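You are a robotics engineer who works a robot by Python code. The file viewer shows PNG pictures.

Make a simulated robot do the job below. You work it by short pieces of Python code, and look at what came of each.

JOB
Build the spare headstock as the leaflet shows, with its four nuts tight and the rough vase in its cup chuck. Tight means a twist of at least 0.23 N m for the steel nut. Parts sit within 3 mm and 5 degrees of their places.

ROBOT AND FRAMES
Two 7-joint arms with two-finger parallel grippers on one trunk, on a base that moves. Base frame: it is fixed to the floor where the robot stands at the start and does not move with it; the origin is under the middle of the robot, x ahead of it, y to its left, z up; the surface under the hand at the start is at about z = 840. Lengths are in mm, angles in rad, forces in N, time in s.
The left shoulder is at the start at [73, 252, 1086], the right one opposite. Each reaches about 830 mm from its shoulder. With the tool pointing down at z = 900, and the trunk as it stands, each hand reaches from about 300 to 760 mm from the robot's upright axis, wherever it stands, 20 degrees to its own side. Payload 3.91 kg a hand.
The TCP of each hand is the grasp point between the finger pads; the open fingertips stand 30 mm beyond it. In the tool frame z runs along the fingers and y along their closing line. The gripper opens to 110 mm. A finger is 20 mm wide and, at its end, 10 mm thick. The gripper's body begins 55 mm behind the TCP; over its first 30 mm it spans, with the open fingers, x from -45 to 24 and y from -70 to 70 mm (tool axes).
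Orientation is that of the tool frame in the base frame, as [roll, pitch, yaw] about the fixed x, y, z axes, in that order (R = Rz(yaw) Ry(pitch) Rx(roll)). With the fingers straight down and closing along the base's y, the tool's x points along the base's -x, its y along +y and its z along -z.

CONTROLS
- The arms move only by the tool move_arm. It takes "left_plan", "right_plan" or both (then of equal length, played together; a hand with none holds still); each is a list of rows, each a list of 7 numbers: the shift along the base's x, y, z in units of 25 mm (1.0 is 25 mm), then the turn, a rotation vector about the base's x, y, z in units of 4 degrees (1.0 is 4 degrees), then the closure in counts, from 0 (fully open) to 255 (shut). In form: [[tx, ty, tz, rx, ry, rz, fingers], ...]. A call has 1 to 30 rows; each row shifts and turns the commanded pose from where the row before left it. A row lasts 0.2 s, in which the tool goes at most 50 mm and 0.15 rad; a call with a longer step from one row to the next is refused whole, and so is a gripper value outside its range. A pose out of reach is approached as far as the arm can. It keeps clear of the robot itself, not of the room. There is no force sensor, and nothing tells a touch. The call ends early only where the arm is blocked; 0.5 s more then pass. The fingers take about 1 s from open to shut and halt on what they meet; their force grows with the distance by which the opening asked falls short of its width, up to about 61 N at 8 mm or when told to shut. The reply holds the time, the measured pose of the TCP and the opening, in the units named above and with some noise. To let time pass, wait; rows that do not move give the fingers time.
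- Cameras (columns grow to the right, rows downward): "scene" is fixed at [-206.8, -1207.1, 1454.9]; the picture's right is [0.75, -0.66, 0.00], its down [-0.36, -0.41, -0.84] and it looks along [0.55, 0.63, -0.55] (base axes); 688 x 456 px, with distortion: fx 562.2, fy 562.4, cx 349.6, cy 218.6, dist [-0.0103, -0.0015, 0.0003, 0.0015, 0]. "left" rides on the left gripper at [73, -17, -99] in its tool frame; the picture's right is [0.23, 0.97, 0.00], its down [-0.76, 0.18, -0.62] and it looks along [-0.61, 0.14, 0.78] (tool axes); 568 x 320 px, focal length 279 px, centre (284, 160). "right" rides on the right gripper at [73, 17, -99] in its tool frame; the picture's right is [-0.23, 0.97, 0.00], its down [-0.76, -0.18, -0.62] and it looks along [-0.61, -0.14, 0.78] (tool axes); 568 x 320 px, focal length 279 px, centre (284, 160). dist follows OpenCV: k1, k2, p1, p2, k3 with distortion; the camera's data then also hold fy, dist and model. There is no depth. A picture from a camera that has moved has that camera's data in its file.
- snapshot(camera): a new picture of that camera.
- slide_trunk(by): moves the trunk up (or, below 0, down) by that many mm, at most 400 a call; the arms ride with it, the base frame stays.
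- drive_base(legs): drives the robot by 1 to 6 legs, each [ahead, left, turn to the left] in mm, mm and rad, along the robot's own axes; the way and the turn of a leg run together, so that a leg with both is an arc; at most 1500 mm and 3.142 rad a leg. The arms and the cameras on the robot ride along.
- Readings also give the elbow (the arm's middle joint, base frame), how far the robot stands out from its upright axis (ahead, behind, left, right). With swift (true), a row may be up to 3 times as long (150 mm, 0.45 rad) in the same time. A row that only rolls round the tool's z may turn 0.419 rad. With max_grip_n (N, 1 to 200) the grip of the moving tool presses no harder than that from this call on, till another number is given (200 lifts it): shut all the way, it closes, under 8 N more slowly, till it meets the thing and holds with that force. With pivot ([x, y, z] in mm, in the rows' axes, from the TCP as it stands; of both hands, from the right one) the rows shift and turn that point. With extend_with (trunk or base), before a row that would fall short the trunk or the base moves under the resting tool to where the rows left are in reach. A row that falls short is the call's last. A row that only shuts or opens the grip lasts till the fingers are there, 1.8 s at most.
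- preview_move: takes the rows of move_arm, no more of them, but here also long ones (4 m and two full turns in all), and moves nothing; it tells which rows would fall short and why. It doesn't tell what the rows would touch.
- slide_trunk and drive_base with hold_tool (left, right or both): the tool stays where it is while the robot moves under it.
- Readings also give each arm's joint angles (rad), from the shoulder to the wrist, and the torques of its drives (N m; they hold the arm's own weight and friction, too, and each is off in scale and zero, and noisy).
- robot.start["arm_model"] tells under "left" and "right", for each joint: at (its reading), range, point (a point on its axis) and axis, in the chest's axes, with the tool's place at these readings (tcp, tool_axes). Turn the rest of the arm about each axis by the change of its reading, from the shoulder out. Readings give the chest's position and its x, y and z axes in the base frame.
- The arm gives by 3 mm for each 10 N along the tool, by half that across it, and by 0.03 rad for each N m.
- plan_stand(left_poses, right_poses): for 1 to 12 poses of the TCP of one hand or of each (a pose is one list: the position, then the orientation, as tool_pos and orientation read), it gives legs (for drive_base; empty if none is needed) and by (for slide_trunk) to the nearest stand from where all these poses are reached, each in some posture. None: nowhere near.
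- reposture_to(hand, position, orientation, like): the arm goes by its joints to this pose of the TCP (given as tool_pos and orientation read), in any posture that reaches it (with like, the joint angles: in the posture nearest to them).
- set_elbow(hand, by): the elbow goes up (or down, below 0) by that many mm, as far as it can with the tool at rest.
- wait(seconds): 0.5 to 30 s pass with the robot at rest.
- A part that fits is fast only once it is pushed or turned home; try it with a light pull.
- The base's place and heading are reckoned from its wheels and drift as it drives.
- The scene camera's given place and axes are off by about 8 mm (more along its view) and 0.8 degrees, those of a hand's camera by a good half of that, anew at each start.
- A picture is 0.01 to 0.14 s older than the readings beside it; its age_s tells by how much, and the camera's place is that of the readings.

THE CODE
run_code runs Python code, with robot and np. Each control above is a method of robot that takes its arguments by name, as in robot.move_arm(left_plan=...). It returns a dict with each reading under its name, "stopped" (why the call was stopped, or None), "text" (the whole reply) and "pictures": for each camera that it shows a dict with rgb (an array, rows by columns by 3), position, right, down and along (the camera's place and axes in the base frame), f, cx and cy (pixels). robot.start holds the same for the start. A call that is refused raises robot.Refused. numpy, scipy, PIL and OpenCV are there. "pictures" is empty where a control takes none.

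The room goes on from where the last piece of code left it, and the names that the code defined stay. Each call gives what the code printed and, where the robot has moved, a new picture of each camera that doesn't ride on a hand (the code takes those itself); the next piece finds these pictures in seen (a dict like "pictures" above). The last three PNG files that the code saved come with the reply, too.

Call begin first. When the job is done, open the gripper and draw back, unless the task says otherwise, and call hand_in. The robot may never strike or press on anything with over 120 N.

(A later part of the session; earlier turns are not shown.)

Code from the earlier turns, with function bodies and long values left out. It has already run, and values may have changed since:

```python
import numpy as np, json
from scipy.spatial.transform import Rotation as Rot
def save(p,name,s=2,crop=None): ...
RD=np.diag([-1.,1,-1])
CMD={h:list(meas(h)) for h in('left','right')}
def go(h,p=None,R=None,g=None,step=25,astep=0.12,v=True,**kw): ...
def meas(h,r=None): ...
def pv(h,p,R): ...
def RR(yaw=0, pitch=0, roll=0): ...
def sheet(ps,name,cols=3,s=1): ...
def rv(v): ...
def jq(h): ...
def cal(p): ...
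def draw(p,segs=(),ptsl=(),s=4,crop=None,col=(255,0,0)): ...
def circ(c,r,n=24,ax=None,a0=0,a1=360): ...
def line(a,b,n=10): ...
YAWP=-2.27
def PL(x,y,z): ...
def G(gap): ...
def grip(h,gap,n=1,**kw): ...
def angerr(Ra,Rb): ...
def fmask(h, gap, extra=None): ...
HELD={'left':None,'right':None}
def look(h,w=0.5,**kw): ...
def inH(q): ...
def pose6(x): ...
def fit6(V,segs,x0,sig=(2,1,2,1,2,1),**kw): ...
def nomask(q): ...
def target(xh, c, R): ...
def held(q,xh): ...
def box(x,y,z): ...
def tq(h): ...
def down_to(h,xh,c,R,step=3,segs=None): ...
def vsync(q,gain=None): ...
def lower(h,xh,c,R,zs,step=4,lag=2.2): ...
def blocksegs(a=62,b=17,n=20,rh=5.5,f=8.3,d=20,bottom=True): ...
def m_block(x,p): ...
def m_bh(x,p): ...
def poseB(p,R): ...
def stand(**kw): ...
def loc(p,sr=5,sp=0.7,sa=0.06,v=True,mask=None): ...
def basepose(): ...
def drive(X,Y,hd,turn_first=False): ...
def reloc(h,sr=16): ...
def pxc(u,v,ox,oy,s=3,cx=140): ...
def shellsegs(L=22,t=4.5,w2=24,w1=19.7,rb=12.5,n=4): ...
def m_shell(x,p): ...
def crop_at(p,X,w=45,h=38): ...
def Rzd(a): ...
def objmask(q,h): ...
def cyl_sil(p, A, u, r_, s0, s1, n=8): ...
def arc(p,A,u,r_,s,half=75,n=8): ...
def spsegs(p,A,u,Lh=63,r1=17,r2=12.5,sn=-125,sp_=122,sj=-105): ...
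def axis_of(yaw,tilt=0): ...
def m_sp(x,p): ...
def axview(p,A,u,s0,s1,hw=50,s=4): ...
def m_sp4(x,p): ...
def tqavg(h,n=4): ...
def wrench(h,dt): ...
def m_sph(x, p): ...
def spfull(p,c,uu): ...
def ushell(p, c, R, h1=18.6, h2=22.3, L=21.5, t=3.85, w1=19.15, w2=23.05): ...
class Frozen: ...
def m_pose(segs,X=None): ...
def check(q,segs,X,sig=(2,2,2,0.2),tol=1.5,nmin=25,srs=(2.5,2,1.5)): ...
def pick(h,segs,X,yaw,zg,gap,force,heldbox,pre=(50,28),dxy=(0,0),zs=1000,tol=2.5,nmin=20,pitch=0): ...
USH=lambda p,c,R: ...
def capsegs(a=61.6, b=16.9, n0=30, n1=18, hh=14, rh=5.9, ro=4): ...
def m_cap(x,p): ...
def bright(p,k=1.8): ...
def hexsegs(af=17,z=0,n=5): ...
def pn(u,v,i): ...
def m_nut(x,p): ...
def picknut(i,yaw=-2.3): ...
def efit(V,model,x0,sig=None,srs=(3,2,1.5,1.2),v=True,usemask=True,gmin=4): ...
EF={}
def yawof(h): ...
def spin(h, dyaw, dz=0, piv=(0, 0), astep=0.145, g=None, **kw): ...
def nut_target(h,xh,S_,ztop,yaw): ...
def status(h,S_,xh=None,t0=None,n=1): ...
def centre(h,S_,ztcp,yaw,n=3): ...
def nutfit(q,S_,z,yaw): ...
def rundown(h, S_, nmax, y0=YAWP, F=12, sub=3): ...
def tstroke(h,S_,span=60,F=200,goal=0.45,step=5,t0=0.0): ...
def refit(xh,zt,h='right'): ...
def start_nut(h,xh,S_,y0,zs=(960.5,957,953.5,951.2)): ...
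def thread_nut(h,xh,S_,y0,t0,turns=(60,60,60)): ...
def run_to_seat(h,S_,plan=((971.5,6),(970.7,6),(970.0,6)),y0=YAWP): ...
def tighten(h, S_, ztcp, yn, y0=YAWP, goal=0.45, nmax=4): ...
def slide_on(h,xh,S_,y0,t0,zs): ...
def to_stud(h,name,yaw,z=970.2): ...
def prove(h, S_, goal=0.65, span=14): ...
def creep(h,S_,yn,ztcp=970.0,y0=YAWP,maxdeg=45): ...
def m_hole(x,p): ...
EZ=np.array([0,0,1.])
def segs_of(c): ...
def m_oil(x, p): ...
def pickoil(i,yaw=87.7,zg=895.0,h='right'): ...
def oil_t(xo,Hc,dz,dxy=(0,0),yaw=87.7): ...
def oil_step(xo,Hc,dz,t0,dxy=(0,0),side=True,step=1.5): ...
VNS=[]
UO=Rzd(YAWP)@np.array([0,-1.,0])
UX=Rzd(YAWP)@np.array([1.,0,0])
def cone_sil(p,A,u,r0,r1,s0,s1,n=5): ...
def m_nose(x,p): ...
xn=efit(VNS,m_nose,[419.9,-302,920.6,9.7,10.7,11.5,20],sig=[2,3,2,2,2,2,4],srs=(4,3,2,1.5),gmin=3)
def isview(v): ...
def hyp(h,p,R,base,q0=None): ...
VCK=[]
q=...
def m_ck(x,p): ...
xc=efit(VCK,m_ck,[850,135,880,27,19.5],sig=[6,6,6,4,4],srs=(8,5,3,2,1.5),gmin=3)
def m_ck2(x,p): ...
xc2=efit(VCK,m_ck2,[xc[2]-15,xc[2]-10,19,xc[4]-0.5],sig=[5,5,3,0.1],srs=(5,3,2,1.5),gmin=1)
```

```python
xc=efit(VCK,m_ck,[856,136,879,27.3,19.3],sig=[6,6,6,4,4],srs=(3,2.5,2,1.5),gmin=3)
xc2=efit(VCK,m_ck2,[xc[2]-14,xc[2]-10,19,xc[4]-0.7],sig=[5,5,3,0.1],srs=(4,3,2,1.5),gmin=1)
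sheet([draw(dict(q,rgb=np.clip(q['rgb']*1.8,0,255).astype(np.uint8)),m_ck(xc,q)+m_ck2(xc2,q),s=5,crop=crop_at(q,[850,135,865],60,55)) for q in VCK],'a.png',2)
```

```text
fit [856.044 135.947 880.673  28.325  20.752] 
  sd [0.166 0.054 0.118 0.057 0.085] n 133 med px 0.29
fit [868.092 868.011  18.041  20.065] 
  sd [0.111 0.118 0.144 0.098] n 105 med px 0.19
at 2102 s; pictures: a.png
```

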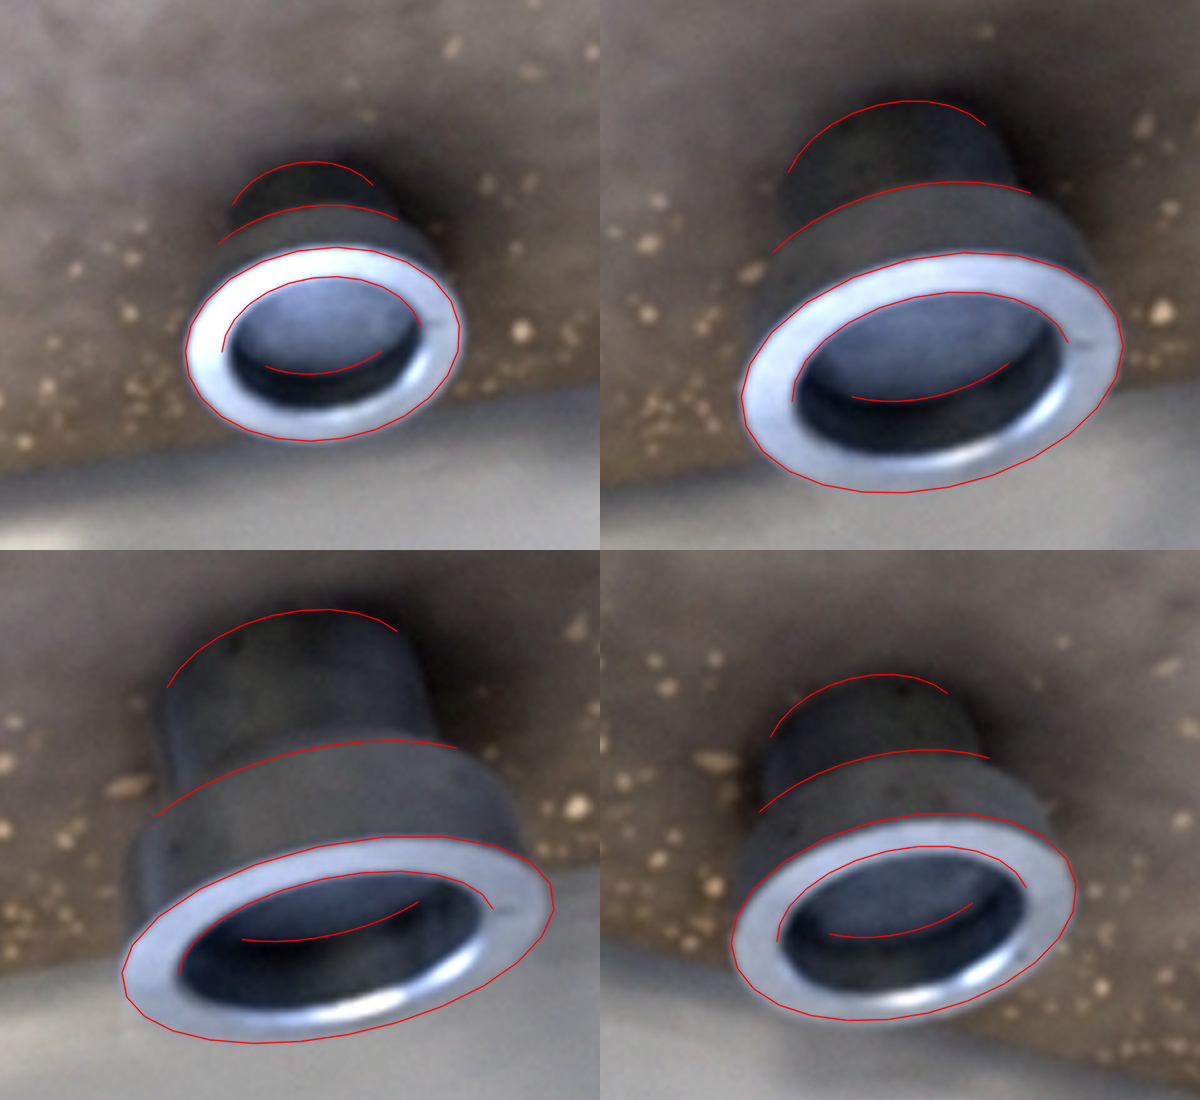

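```python
go('right',[700,120,1010],RR(40,0),g=G(84),step=25,v=False)
spin('right',140,0)
RP=RR(180,-45)
print(pv('right',(780,136,980),RP)); 
go('right',(780,136,980),RP,step=20)
q=look('right'); print(jq('right'))
if q['n']>25: vsync(q)
print(pv('right',(849,136,882),RP))
go('right',(849,136,945),RP,step=20); q2=look('right')
x=efit([q2],m_ck,xc,sig=[3,3,0.1,0.5,0.5],srs=(5,3,2,1.5),gmin=3)
sheet([draw(q,m_ck(xc,q),s=2),draw(q2,m_ck(x,q2),s=2)],'a.png',1)
```

```text
every row is in reach
right at [781.586 135.795 976.5  ] err [ 1.6 -0.2 -3.5] [-0.1 -0.1 -0.3] gap 83.8
loc right n 6 med 0.16 d [-0.18  1.27 -0.53  0.03  0.   -0.02] sd [0.19 0.18 0.33] tcp [780.51 138.18 978.41] vs cmd [ 0.51  2.18 -1.59] [ 0.04 -0.15 -0.2 ]
[ 1.848  1.319 -1.3    1.759  0.853 -1.203 -2.07 ]
every row is in reach
right at [851.166 135.492 942.3  ] err [ 2.2 -0.5 -2.7] [-0.  -0.1 -0.3] gap 83.8
loc right n 0 med 0.00 d [0. 0. 0. 0. 0. 0.] sd [0.7 0.7 0.7] tcp [852.4  135.94 943.94] vs cmd [ 3.4  -0.06 -1.06] [ 0.03 -0.17 -0.24]
fit [858.196 135.025 880.677  28.598  21.262] 
  sd [0.056 0.054 0.1   0.045 0.077] n 36 med px 0.02
at 2111 s; pictures: scene, a.png
```

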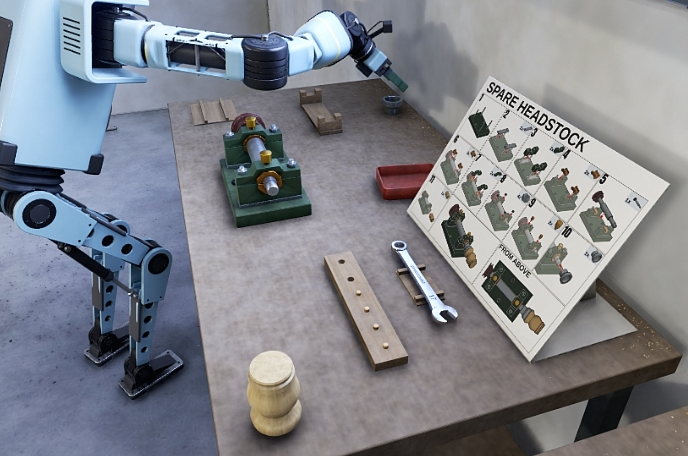

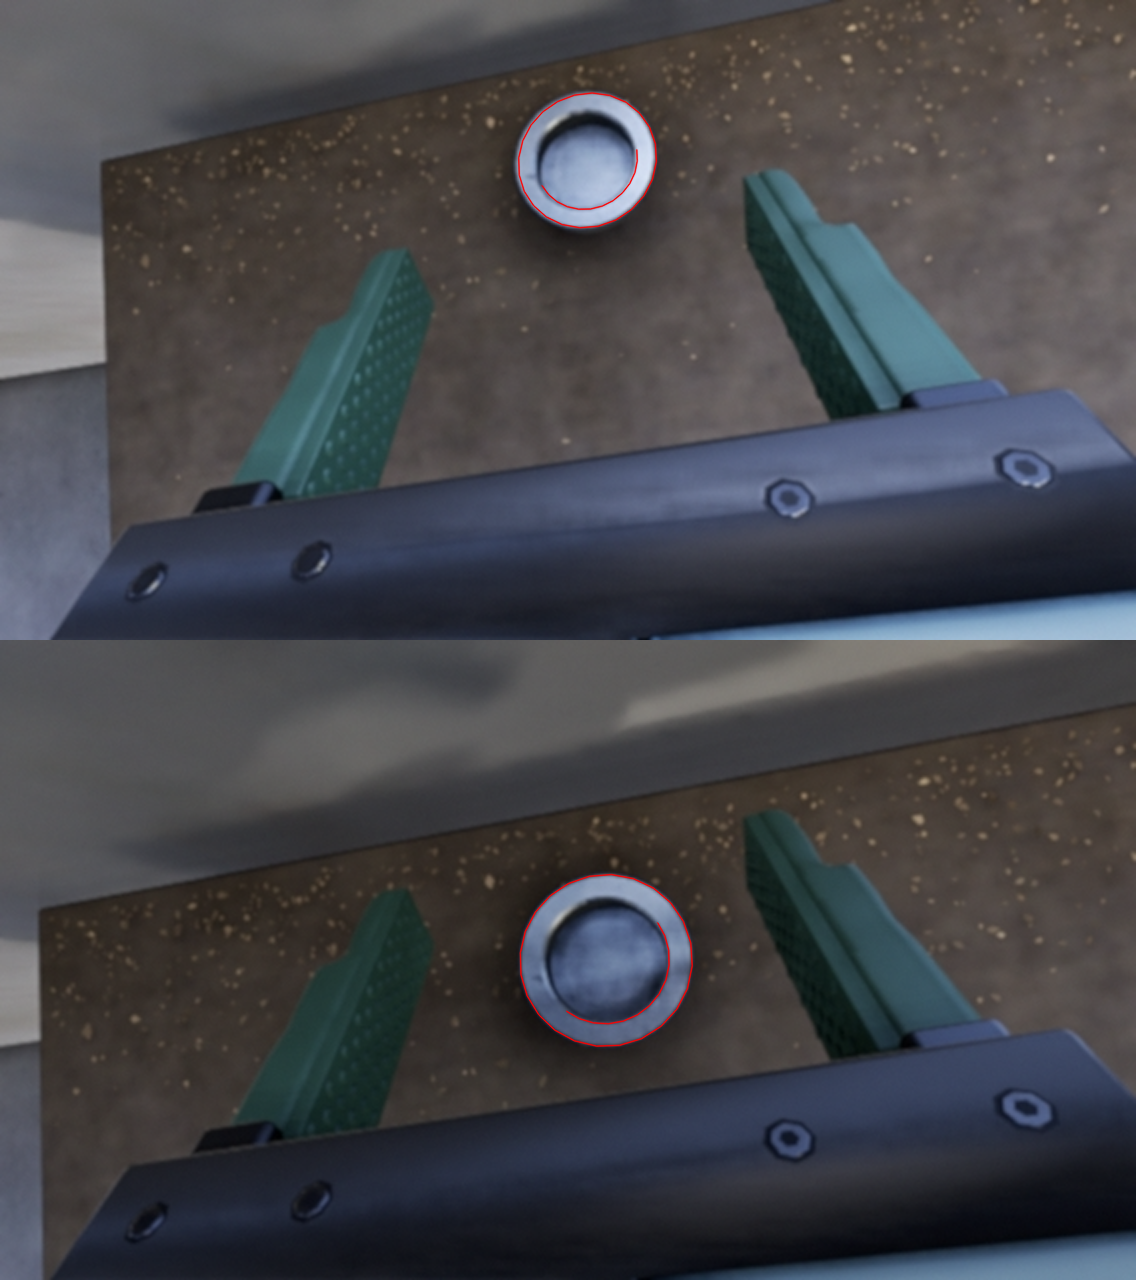

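```python
def m_rim(x,p): return segs_of(circ([x[0],x[1],x[2]],x[3],32))
def rel_step(z,x,q):
    # move so that the TCP stands 7 mm before the chuck's axis, at the height z
    d=np.array([x[0]-7,x[1]+0.33,z])-q['t']; go('right',CMD['right'][0]+d,RP,step=8,v=False)
    q=look('right',v=False); x=efit([q],m_rim,x[:4],sig=[3,3,0.05,1],srs=(5,3,2,1.5),gmin=3); print(' tcp',q['t'],'rel',(x[:3]-q['t']).round(2),angerr(q['Rt'],RP).round(2)); return x,q
x=x[:4]; q=q2; ims=[]
for z in (915,895,881.4,881.4):
    x,q=rel_step(z,x,q); ims.append(draw(q,m_rim(x,q),s=1.5))
sheet(ims,'a.png',2)
```

```text
fit [857.714 136.37  880.677  28.438] 
  sd [0.045 0.044 0.05  0.033] n 32 med px 0.0
 tcp [850.859 137.813 915.425] rel [  6.86  -1.44 -34.75] [ 0.08 -0.07 -0.21]
fit [858.577 136.086 880.677  28.364] 
  sd [0.04  0.039 0.05  0.03 ] n 32 med px 0.11
 tcp [849.907 136.958 895.406] rel [  8.67  -0.87 -14.73] [-0.02 -0.11 -0.22]
fit [858.274 136.38  880.677  28.481] 
  sd [0.037 0.038 0.05  0.029] n 31 med px 0.1
 tcp [852.597 135.161 881.146] rel [ 5.68  1.22 -0.47] [ 0.07 -0.15 -0.23]
fit [857.799 135.899 880.677  28.451] 
  sd [0.036 0.036 0.05  0.028] n 32 med px 0.11
 tcp [851.204 136.351 881.428] rel [ 6.59 -0.45 -0.75] [ 0.03 -0.13 -0.3 ]
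at 2116 s; pictures: scene, a.png
```

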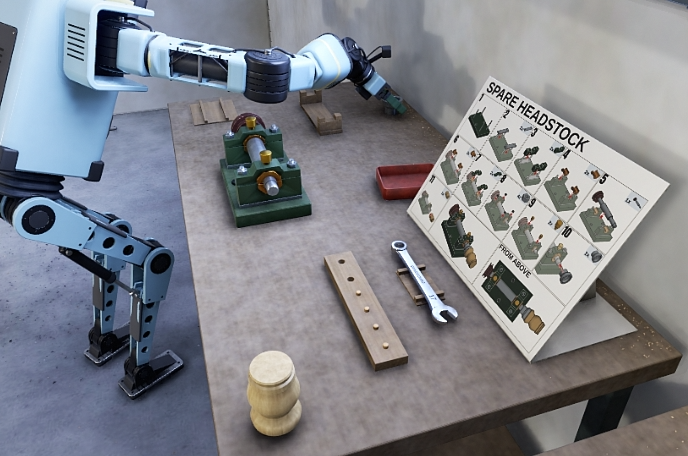

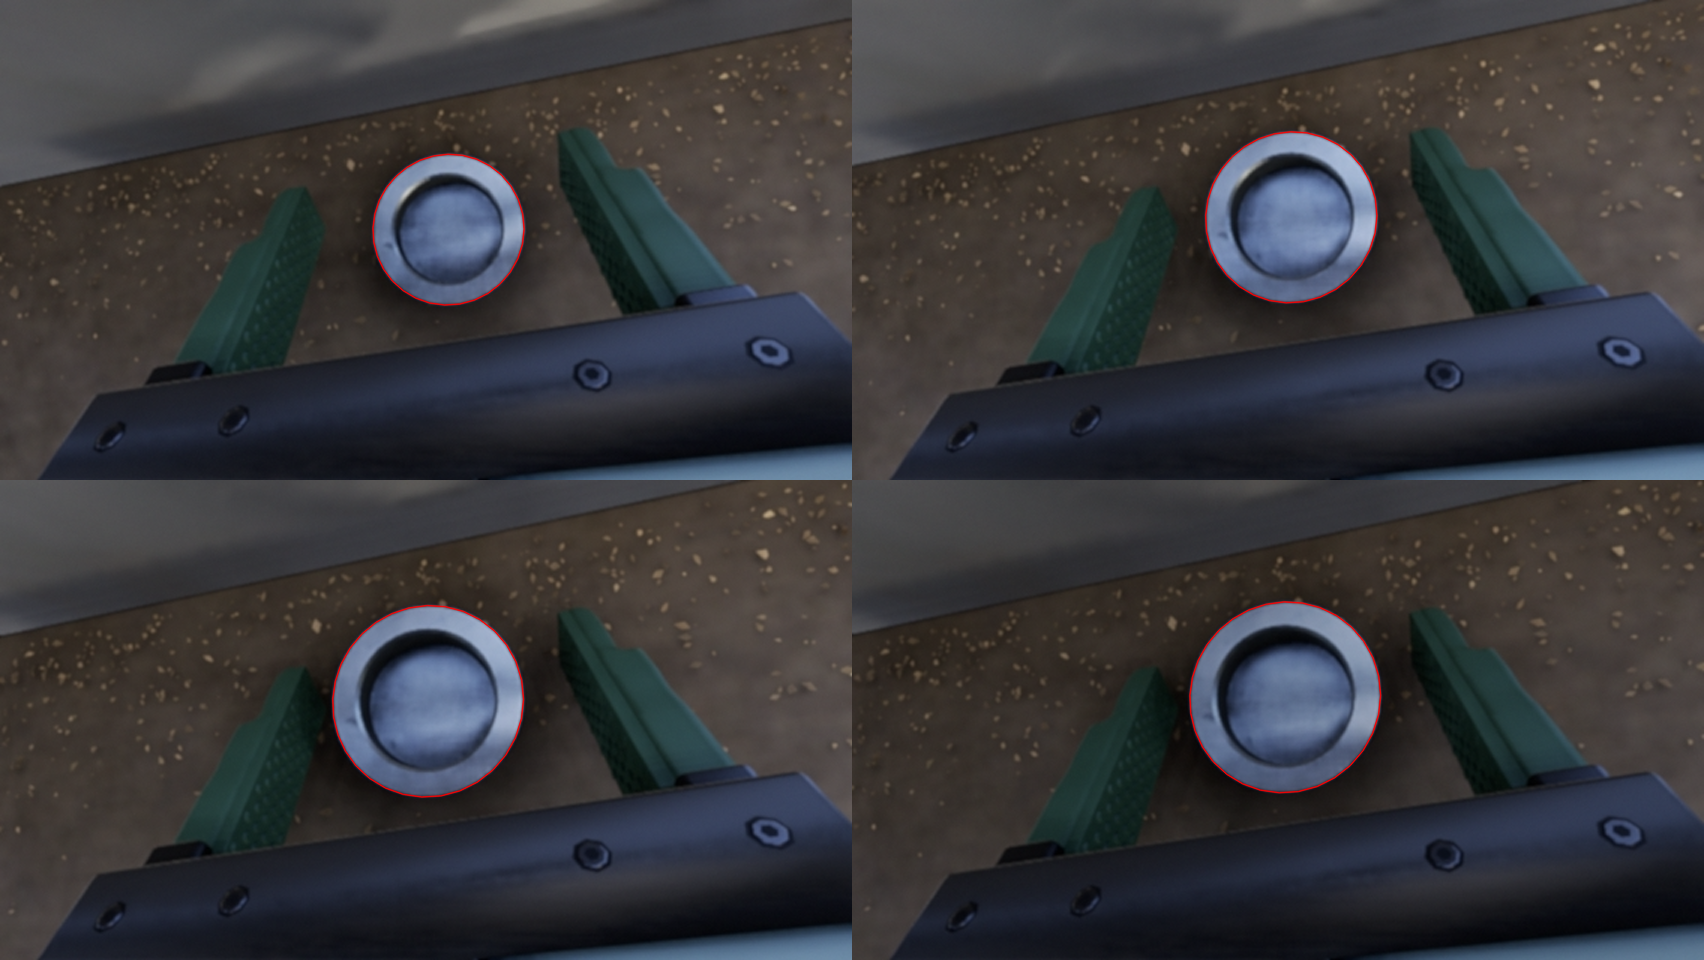

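```python
qa=q
grip('right',0,max_grip_n=200); HELD['right']=[box((-40,40),(-30,30),(-20,60))]
qb=look('right',v=False); t0=tqavg('right',3)
go('right',CMD['right'][0]+[0,0,25],step=6,v=False); qc=look('right',v=False); print('load',wrench('right',tqavg('right',3)-t0).round(2))
def m_ckh(x,p):
    # rim centre x[:3] in the hand, axis turned by x[3] about y and x[4] about x; r x[5]; inner floor depth x[6], r x[7]
    R=Rot.from_euler('xy',[x[4],x[3]],degrees=True).as_matrix(); c=np.array(x[:3])
    return segs_of(circ(c,x[5],32,R))
for nm,qq in (('before',qa),('gripped',qb),('lifted',qc)):
    H=qq['Rt']@RD; c=H.T@(np.array([x[0],x[1],880.677])-qa['t']); up=(qa['Rt']@RD).T@EZ
    xx=efit([nomask(inH(qq))],m_ckh,list(c)+[np.degrees(np.arctan2(up[0],up[2])),0,28.45],sig=[2,2,2,0.02,0.02,0.01],srs=(3,2,1.5),gmin=3); print(nm,up.round(4))
sheet([draw(p,s=4,crop=(190,60,380,230)) for p in (qa,qb,qc)],'a.png',3,0.8)
```

```text
right gap 55.0
load [-1.21 -0.86 -3.22  0.13 -0.12  0.11]
fit [ -4.128   0.425  -5.191 -45.13   -0.     28.45 ] 
  sd [0.072 0.037 0.098 0.02  0.02  0.01 ] n 32 med px 0.09
before [-0.709 -0.001  0.706]
fit [ -4.126   0.38   -5.28  -45.13    0.     28.45 ] 
  sd [0.073 0.041 0.1   0.02  0.02  0.01 ] n 32 med px 0.01
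gripped [-0.709 -0.001  0.706]
fit [ -4.089   0.368  -5.386 -45.13   -0.     28.45 ] 
  sd [0.076 0.044 0.106 0.02  0.02  0.01 ] n 31 med px 0.11
lifted [-0.709 -0.001  0.706]
at 2123 s; pictures: scene, a.png
```

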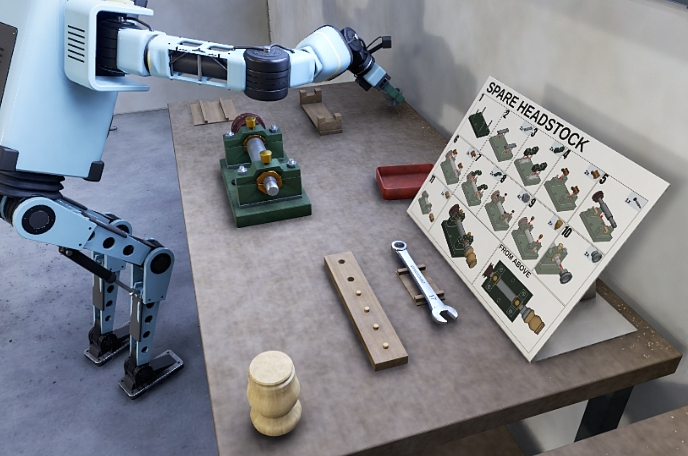

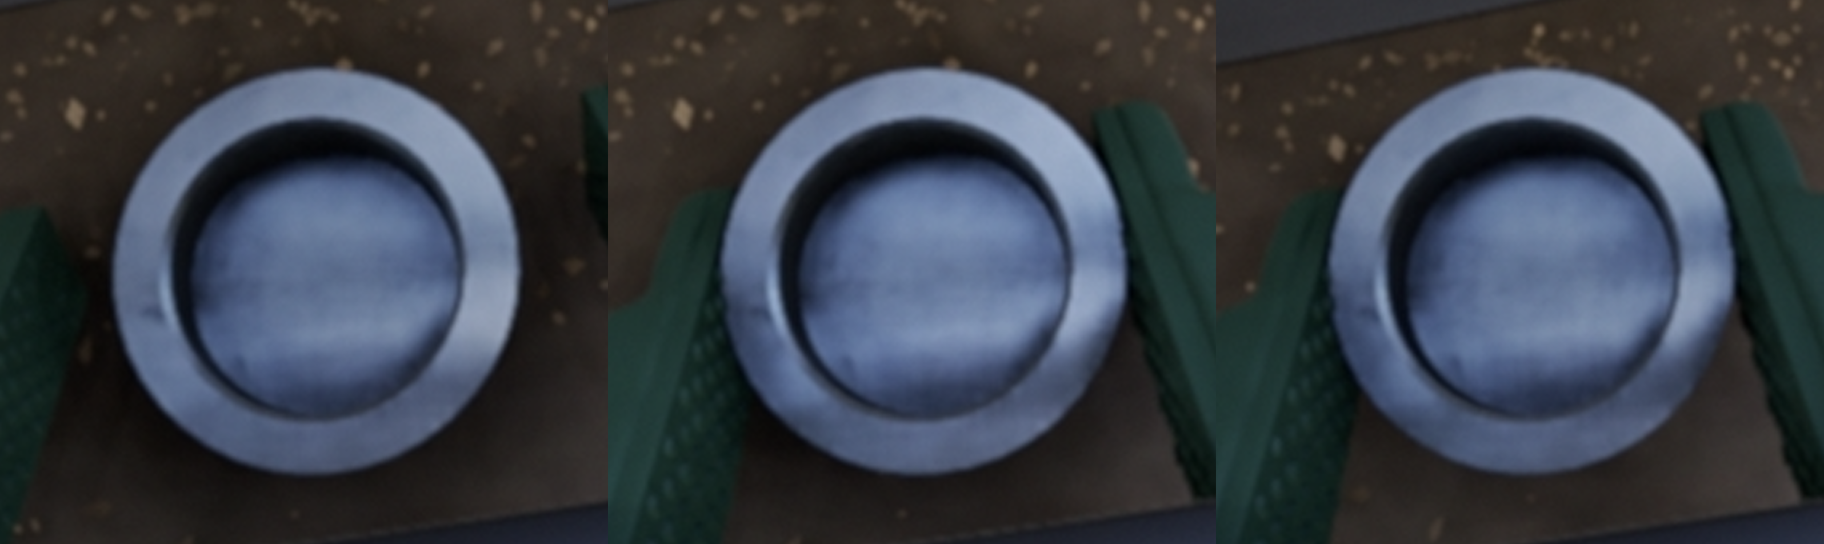

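```python
QCK=qc
go('right',[820,136,1010],RP,step=20,v=False)
print(pv('right',[620,270,1080],RR(190,-45)))
go('right',[620,270,1080],RR(190,-45),step=25)
drive(5,-134,0,turn_first=True)
print(meas('right')[0],meas('left')[0])
q=reloc('left'); q=look('left'); vsync(q); print(basepose())
q=look('right'); save(q,'a.png',2)
```

```text
every row is in reach
right at [ 623.074  271.415 1080.   ] err [ 3.1  1.4 -0. ] [-0.2  0.1 -0.1] gap 55.0
drive [[0, 0, -0.5294074030629732], [0.5727747758291875, -437.4082982997973, 0]] None [] [   6.9 -138.7    0.2]
[ 520.938 -480.702 1080.3  ] [ 399.439  189.531 1089.   ]
loc left n 131 med 0.18 d [ 0.08  1.89  0.44 -0.    0.01 -0.13] sd [0.2  0.18 0.13] tcp [ 400.06  193.03 1090.87] vs cmd [0.63 3.5  1.87] [ 0.06 -0.07 -0.13]
loc left n 139 med 0.19 d [ 0.07  0.07  0.57 -0.02  0.02 -0.01] sd [0.19 0.16 0.13] tcp [ 400.1  193.2 1090.9] vs cmd [0.59 1.78 1.9 ] [ 0.03 -0.06  0.  ]
(np.float64(6.190382311520051), np.float64(-135.67674195876836), np.float64(0.061121005119911996))
loc right n 92 med 0.25 d [ 1.23 -0.43 -0.44 -0.01 -0.03 -0.02] sd [0.15 0.22 0.12] tcp [ 520.43 -476.23 1080.05] vs cmd [ 0.99  2.86 -0.25] [-0.06 -0.13  0.  ]
at 2134 s; pictures: scene, a.png
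```

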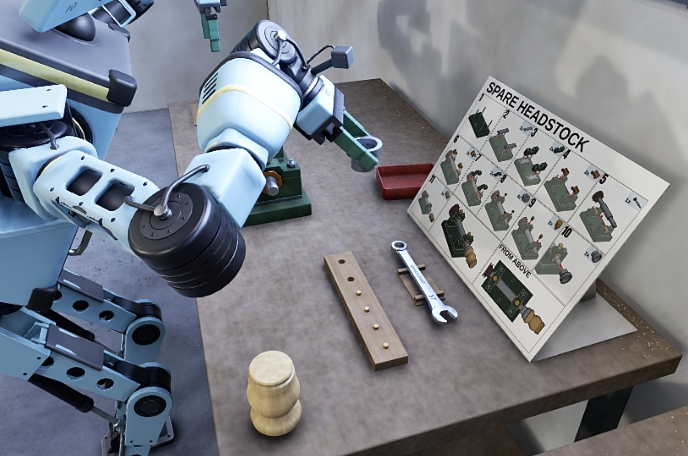

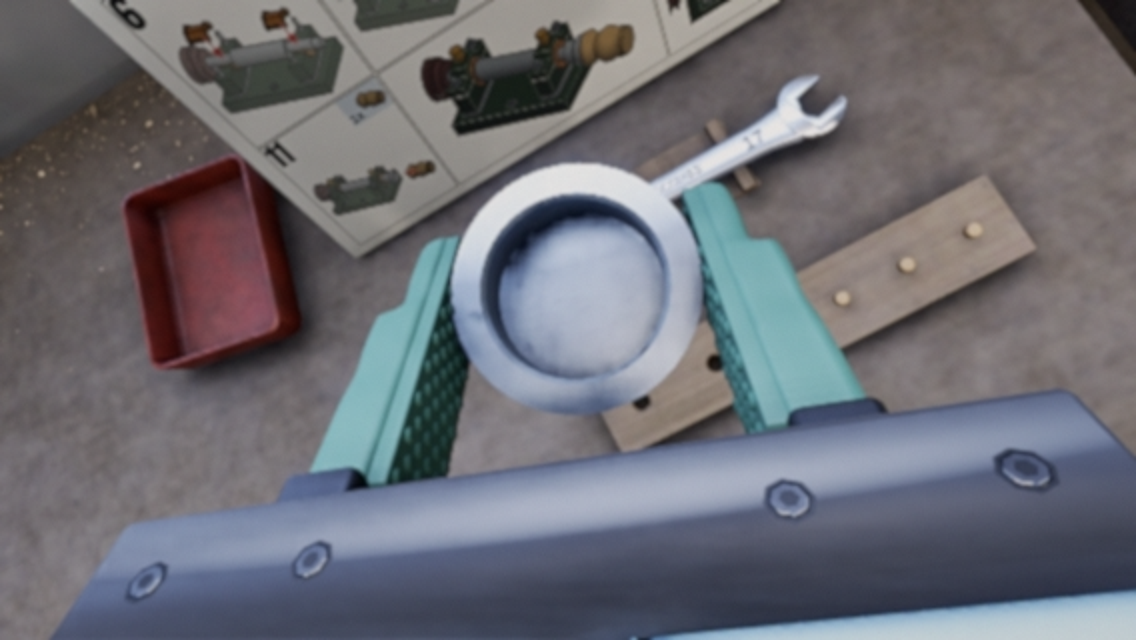

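```python
vsync(q)
xk=np.array([-4.1,0.38,-5.3,0,-45.13,0]); LK=39.7
ROBJ=Rzd(90+YAWP)@rv(np.radians([0,-90,0])); print(ROBJ[:,2],UO)
N0=xn[:3].copy()
def ck_t(d,dx=0,dz=0): return target(xk,N0+(LK-d)*UO+dx*UX+[0,0,dz],ROBJ)
p_,R_=ck_t(-40,0,130); print(p_,angerr(R_,RR(87.73,45)))
pm=np.array([450,-430,1070.]); print(pv('right',pm,RR(125,0)))
go('right',pm,RR(125,0),step=25,v=False); print(pv('right',p_,R_))
go('right',p_,R_,step=25); q=look('right'); print(jq('right'))
p_,R_=ck_t(-35,0,55); print(pv('right',p_,R_)); go('right',p_,R_,step=15); q1=look('right')
sheet([draw(q,m_nose(xn,q),s=2),draw(q1,m_nose(xn,q1),s=2)],'a.png',1)
```

```text
[-0.04  -0.999  0.   ] [-0.04  -0.999  0.   ]
[ 416.012 -379.733 1056.163] [-0.13   0.005 -0.   ]
every row is in reach
every row is in reach
right at [ 415.839 -379.309 1054.9  ] err [-0.2  0.4 -1.3] [-0.1  0.2  0.3] gap 55.0
loc right n 83 med 0.20 d [ 0.88  0.67  0.23  0.02 -0.13  0.04] sd [0.3  0.22 0.25] tcp [ 416.16 -378.44 1056.76] vs cmd [0.15 1.29 0.6 ] [-0.18  0.02  0.15]
[ 2.194  1.319 -1.337  2.1    2.276 -1.246 -0.747]
every row is in reach
right at [ 417.023 -374.345  981.2  ] err [0.8 0.4 0. ] [-0.1  0.1  0.2] gap 55.0
loc right n 15 med 0.19 d [-0.32  1.84  0.11  0.02 -0.06  0.08] sd [0.23 0.18 0.18] tcp [ 417.8  -373.65  981.6 ] vs cmd [1.59 1.09 0.44] [-0.2   0.09  0.15]
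at 2141 s; pictures: scene, a.png
```

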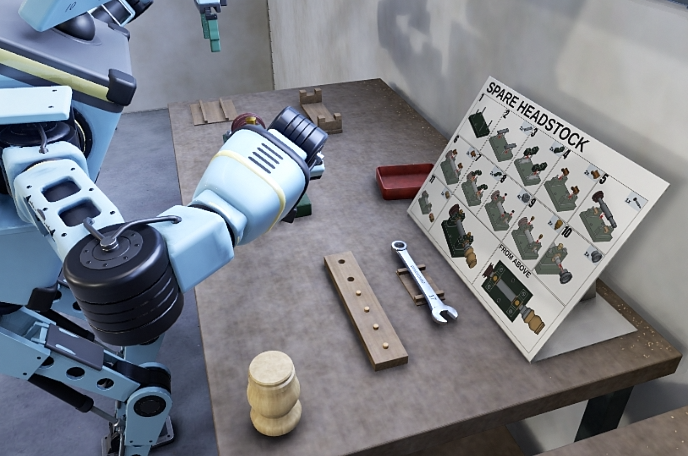

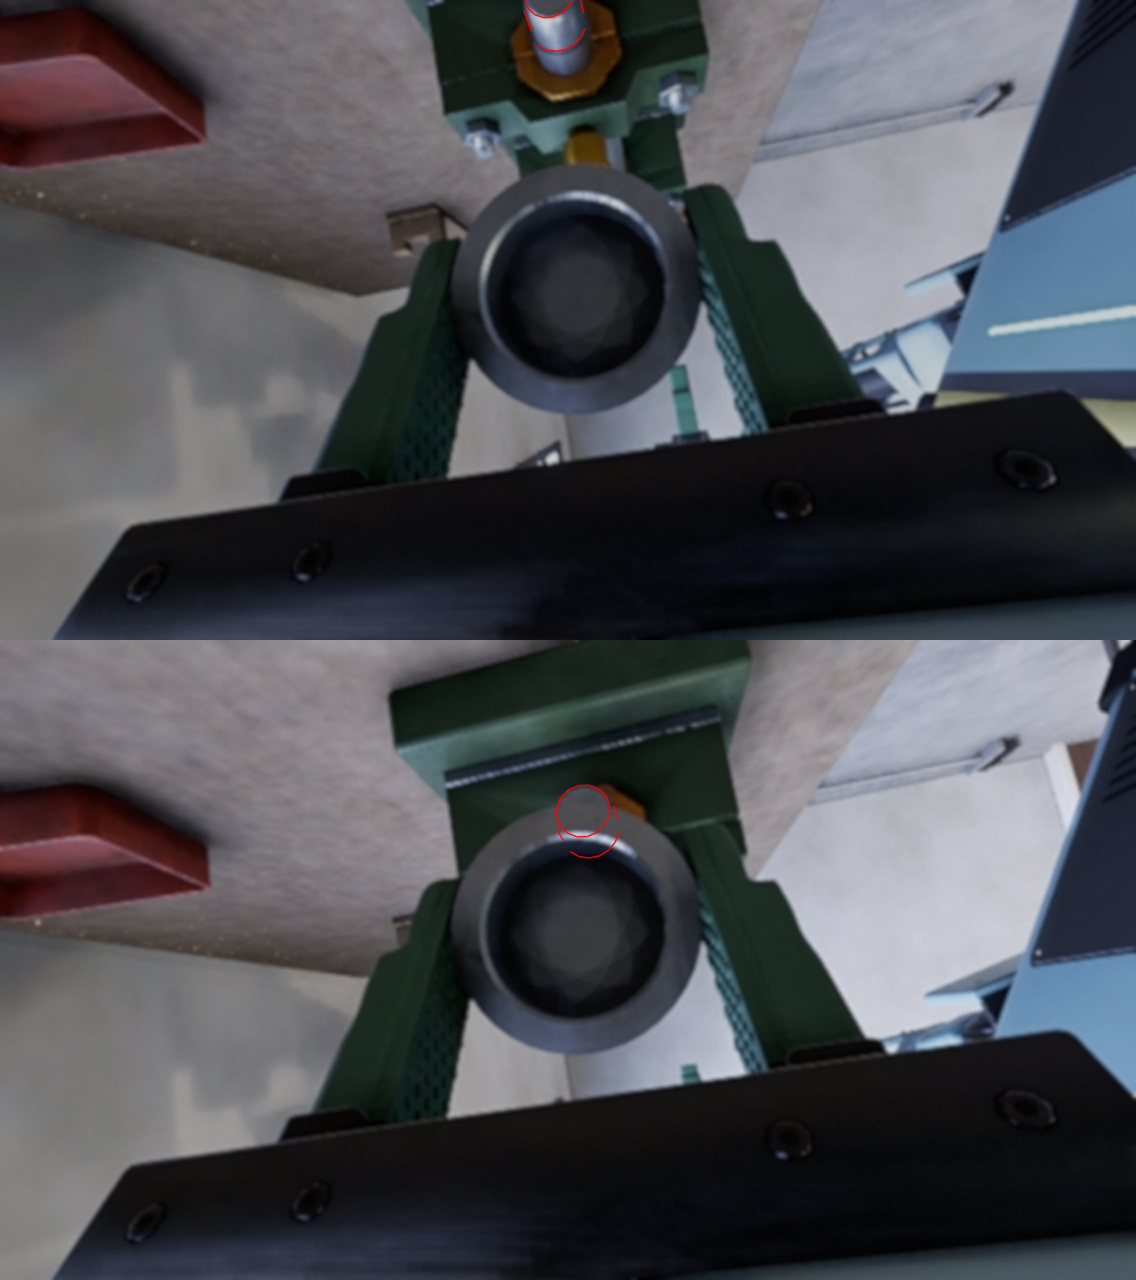

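```python
def m_end(x,p):
    hw0,hw1,ye,zt,bx0,bx1,yb,zs=x
    L=lambda a,b,n: [np.array(s) for s in line(PL(*a),PL(*b),n)]
    S=L((hw0+5,ye,zt),(hw1-5,ye,zt),14)+L((hw0+5,ye,841),(hw1-5,ye,841),10)+L((hw0,ye,845),(hw0,ye,867),4)+L((hw1,ye,845),(hw1,ye,867),4)
    S+=L((hw0,ye+5,zt),(hw0,ye+45,zt),5)+L((hw1,ye+5,zt),(hw1,ye+45,zt),5)
    S+=L((bx0,yb,880),(bx0,yb,917),6)+L((bx1,yb,880),(bx1,yb,917),6)
    return S
print(PL(0,0,871), np.shape(line([0,0,0],[1,1,1],3)))
p_,R_=ck_t(-35,0,85); go('right',p_,R_,step=15,v=False); q2=look('right')
VE=[VNS[0],VNS[1],q,q1,q2]
for qq in (q,q1,q2): qq['mask']=fmask('right',qq['gap'],HELD['right'])
xe0=[-72,72,-125,871,-61,61,-103,874]
sheet([draw(qq,m_end(xe0,qq),s=2,crop=(120,0,460,200)) for qq in VE],'a.png',3)
```

```text
[ 425.3  -160.35  871.  ] (4, 3)
loc right n 45 med 0.18 d [ 0.79  1.62 -0.38  0.05 -0.03  0.04] sd [0.28 0.21 0.23] tcp [ 416.15 -373.82 1012.14] vs cmd [-0.06  0.92  0.98] [-0.22  0.03  0.27]
at 2142 s; pictures: scene
```

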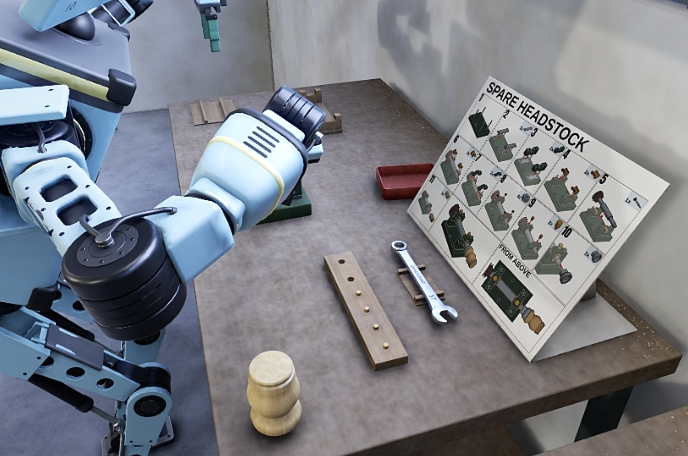

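```python
def m_end(x,p):
    hw0,hw1,ye,zt,bx0,bx1,yb=x
    L=lambda a,b,n: [line(PL(*a),PL(*b),n)]
    S=L((hw0+5,ye,zt),(hw1-5,ye,zt),14)+L((hw0+5,ye,841),(hw1-5,ye,841),10)+L((hw0,ye,845),(hw0,ye,867),4)+L((hw1,ye,845),(hw1,ye,867),4)
    S+=L((hw0,ye+5,zt),(hw0,ye+45,zt),5)+L((hw1,ye+5,zt),(hw1,ye+45,zt),5)
    S+=L((bx0,yb,880),(bx0,yb,917),6)+L((bx1,yb,880),(bx1,yb,917),6)
    return S
xe0=[-75,75,-125,871,-62,62,-103]
sheet([draw(qq,m_end(xe0,qq)+m_nose(xn,qq),s=2.5,crop=(120,0,460,170)) for qq in (VNS[0],VNS[1],q1,q2)],'a.png',2)
```

```text
at 2142 s; pictures: a.png
```

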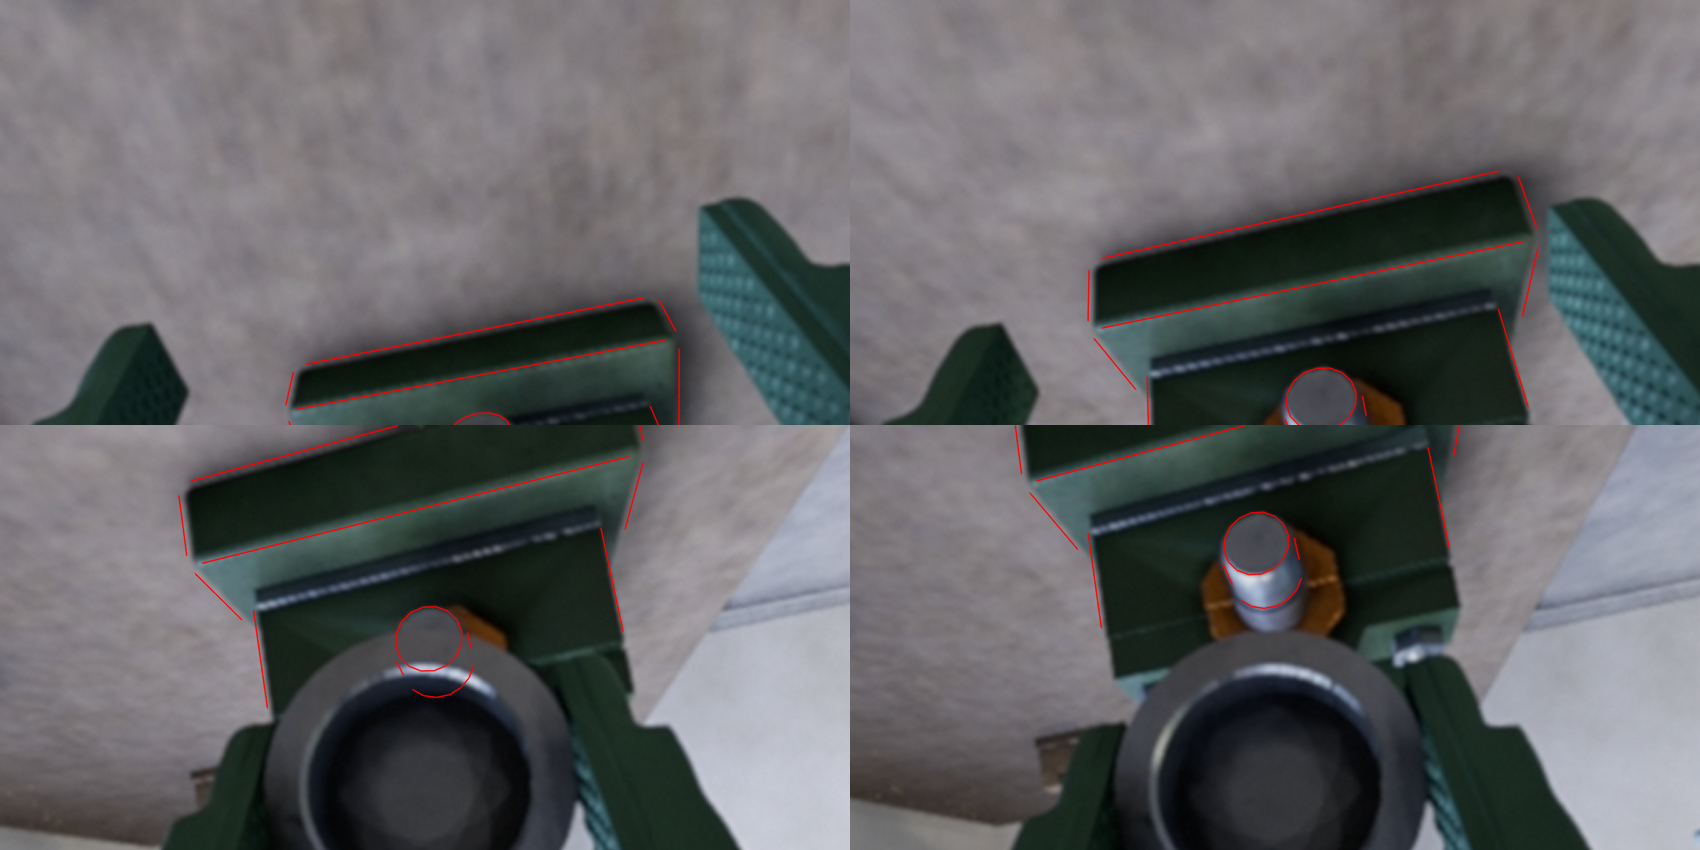

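```python
def m_end(x,p):
    hw0,hw1,ye,zt,bx0,bx1,yb,zb,zs,ysh,zsh=x
    L=lambda a,b,n: [line(PL(*a),PL(*b),n)]
    S=L((hw0+5,ye,zt),(hw1-5,ye,zt),14)+L((hw0+5,ye,zb),(hw1-5,ye,zb),14)+L((hw0,ye,845),(hw0,ye,867),5)+L((hw1,ye,845),(hw1,ye,867),5)
    S+=L((hw0,ye+5,zs),(hw0,ye+35,zs),4)+L((hw1,ye+5,zs),(hw1,ye+35,zs),4)
    S+=L((bx0,yb,880),(bx0,yb,900),5)+L((bx1,yb,880),(bx1,yb,900),5)
    return S
xe=efit([VNS[0],VNS[1],q1,q2],m_end,[-73,73,-124.5,870,-61.5,62,-103,841.5,870,-103,874],sig=[2,2,2,2,2,2,0.5,1,2,1,1],srs=(3,2,1.5),gmin=2)
END=m_end(xe,None)
def edgeloc(q,v=True):
    # shift of the camera that the landmark edges ask for
    q=dict(q); q['mask']=fmask('right',q['gap'],HELD['right'])
    d=efit([q],lambda x,p:[s+x for s in END],[0,0,0],sig=[1.5,1.5,1.5],srs=(3,2,1.5),gmin=2,v=False)
    if v: print('   edges: shift',(-d).round(2),'sd',EF['sd'].round(2),'n',EF['n'],'med %.2f'%EF['med'])
    q['t']=q['t']-d; q['position']=q['position']-d; return q
for qq in (VNS[0],VNS[1],q1,q2): edgeloc(qq)
print(efit([q2],m_nose,xn,sig=[2,0.1,2,.05,.05,.05,.05],gmin=2,v=False)-xn)
def ck_state(q,xh=None,L=None,N=None):
    c,R=held(q,xk if xh is None else xh); b=c-(LK if L is None else L)*R[:,2]; e=b-(N0 if N is None else N)
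    print('  n',q['n'],'tip: side %.2f up %.2f depth %.2f'%(e@UX,e[2],-e@UO),'tilt',np.degrees([R[:,2]@UX,R[2,2]]).round(2),'lag',(q['t']-CMD['right'][0]).round(2),'gap',q['gap']); return np.array([e@UX,e[2],-e@UO])
p_,R_=ck_t(-25,0,40); go('right',p_,R_,step=15,v=False)
p_,R_=ck_t(-12,0,0); print(pv('right',p_,R_)); go('right',p_,R_,step=8); q=look('right'); ck_state(q); q=edgeloc(q); ck_state(q)
save(draw(q,END,s=3),'a.png',1)
```

```text
fit [ -73.411   73.435 -123.711  868.91   -61.743   60.675 -102.904  842.548  870.39  -103.     874.   ] 
  sd [0.115 0.117 0.213 0.203 0.134 0.206 0.486 0.209 0.27  1.    1.   ] n 147 med px 0.11
   edges: shift [-0.14 -0.1   0.2 ] sd [0.28 0.82 1.16] n 16 med 0.08
   edges: shift [-0.05  0.16 -0.16] sd [0.25 0.95 0.75] n 16 med 0.06
   edges: shift [ 0.08  0.13 -0.08] sd [0.08 0.23 0.19] n 25 med 0.12
   edges: shift [ 0.15 -0.03 -0.43] sd [0.13 0.34 0.28] n 16 med 0.10
[0. 0. 0. 0. 0. 0. 0.]
every row is in reach
right at [ 415.83  -351.639  926.1  ] err [-1.3  0.1 -0.1] [-0.1  0.1  0.2] gap 55.0
loc right n 15 med 0.27 d [ 0.59  0.59  0.07  0.02  0.04 -0.03] sd [0.15 0.13 0.11] tcp [ 418.   -349.91  926.49] vs cmd [0.88 1.84 0.33] [-0.21  0.05  0.2 ]
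  n 15 tip: side 0.66 up 0.18 depth -10.15 tilt [0.2  0.21] lag [0.88 1.84 0.33] gap 55.0
   edges: shift [0.08 0.25 0.73] sd [0.1  0.31 0.2 ] n 17 med 0.20
  n 15 tip: side 0.72 up 0.92 depth -9.90 tilt [0.2  0.21] lag [0.95 2.09 1.06] gap 55.0
at 2146 s; pictures: scene, a.png
```

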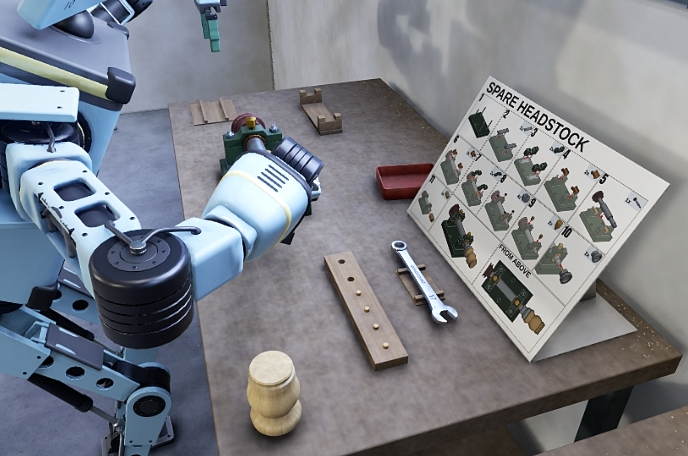

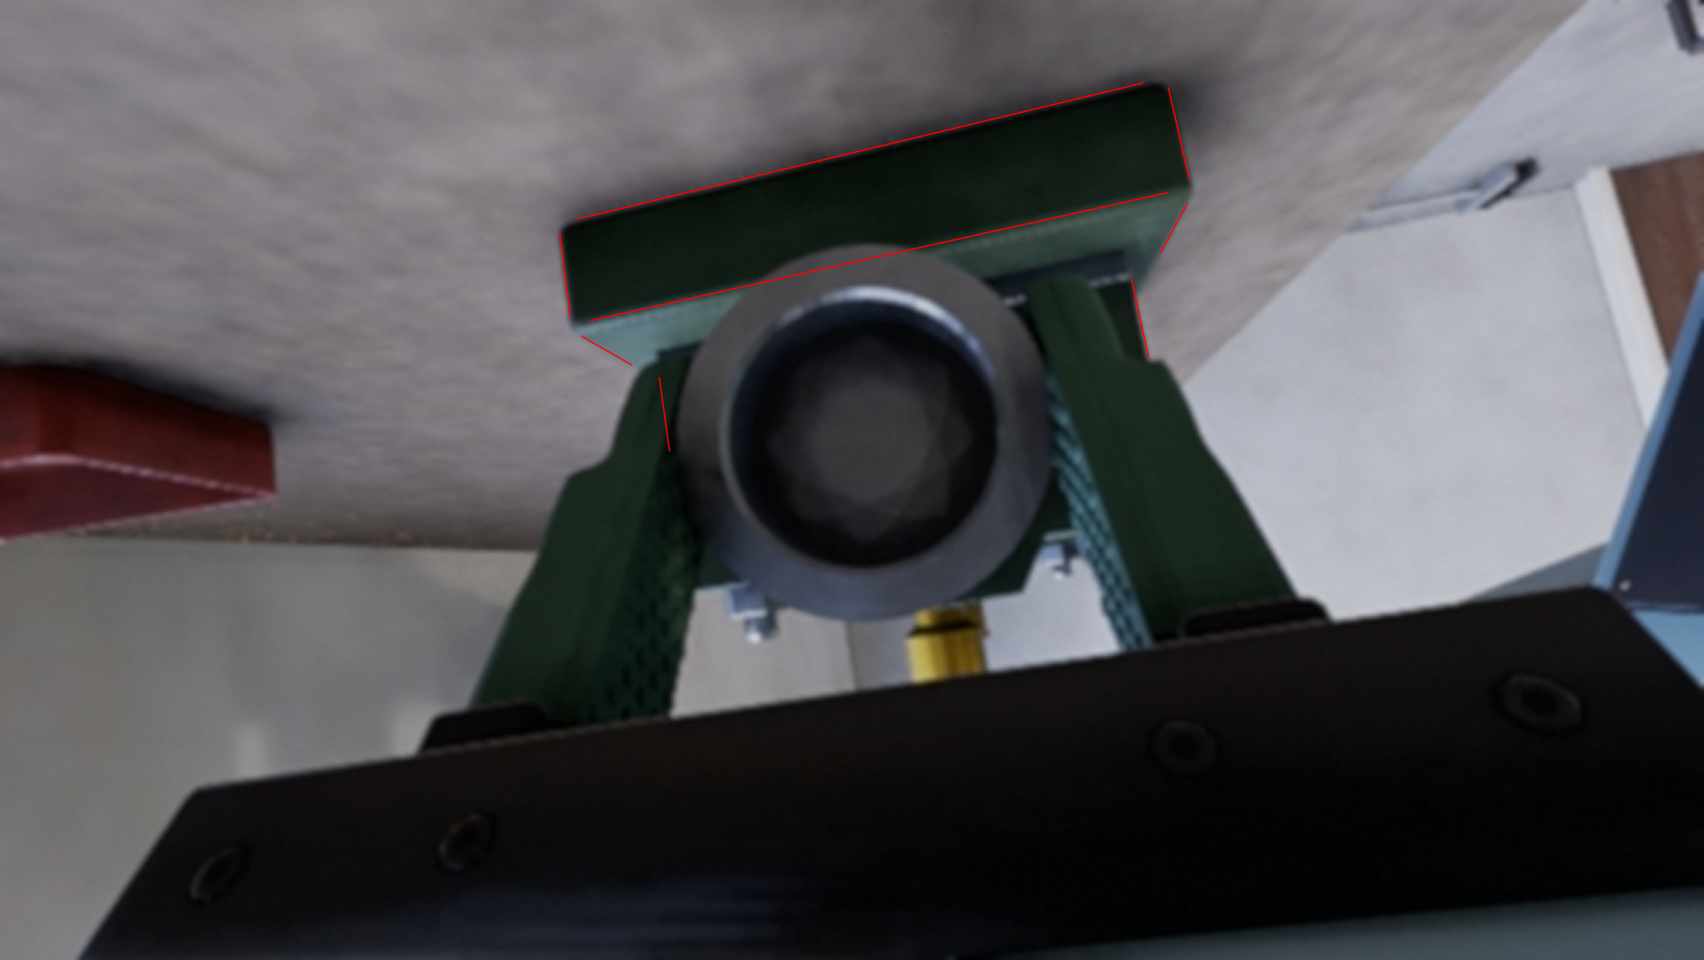

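```python
print(efit([nomask(q2)],m_nose,xn,sig=[2,0.1,2,.05,.05,.05,.05],gmin=2,v=False)-xn)
def ck_inhand(qq):
    xx=efit([nomask(inH(qq))],m_ckh,[-4.1,0.38,-5.3,-45.13,0,28.45],sig=[2,2,2,0.02,0.02,0.01],srs=(2,1.5),gmin=2,v=False)
    up=np.array([-0.709,0,0.706]); e=xx[:3]-xk[:3]; print('  rim moved: across %.2f side %.2f along %.2f n %d'%(e@[0.706,0,0.709],e[1],e@up,EF['n'])); return xx
for qq in (QCK,q1,q2,q): xx=ck_inhand(qq)
Rk=rv(np.radians(xk[3:])); ref=[circ(xk[:3],28.45,32,Rk),circ(xk[:3],21.2,32,Rk),circ(xk[:3]-12.5*Rk[:,2],20,32,Rk)]
br=lambda qq,g: dict(qq,rgb=np.clip(qq['rgb']*g,0,255).astype(np.uint8))
sheet([draw(inH(QCK),ref,s=6,crop=(215,70,365,220)),draw(br(inH(q),2.5),ref,s=6,crop=(215,70,365,220))],'a.png',2)
```

```text
[-0.107  0.005  0.214 -0.008 -0.001 -0.006 -0.002]
  rim moved: across -0.05 side -0.00 along -0.09 n 31
  rim moved: across -0.38 side -0.17 along -1.01 n 30
  rim moved: across -0.41 side -0.11 along -0.91 n 31
  rim moved: across -0.28 side -0.06 along -0.71 n 26
at 2146 s; pictures: a.png
```

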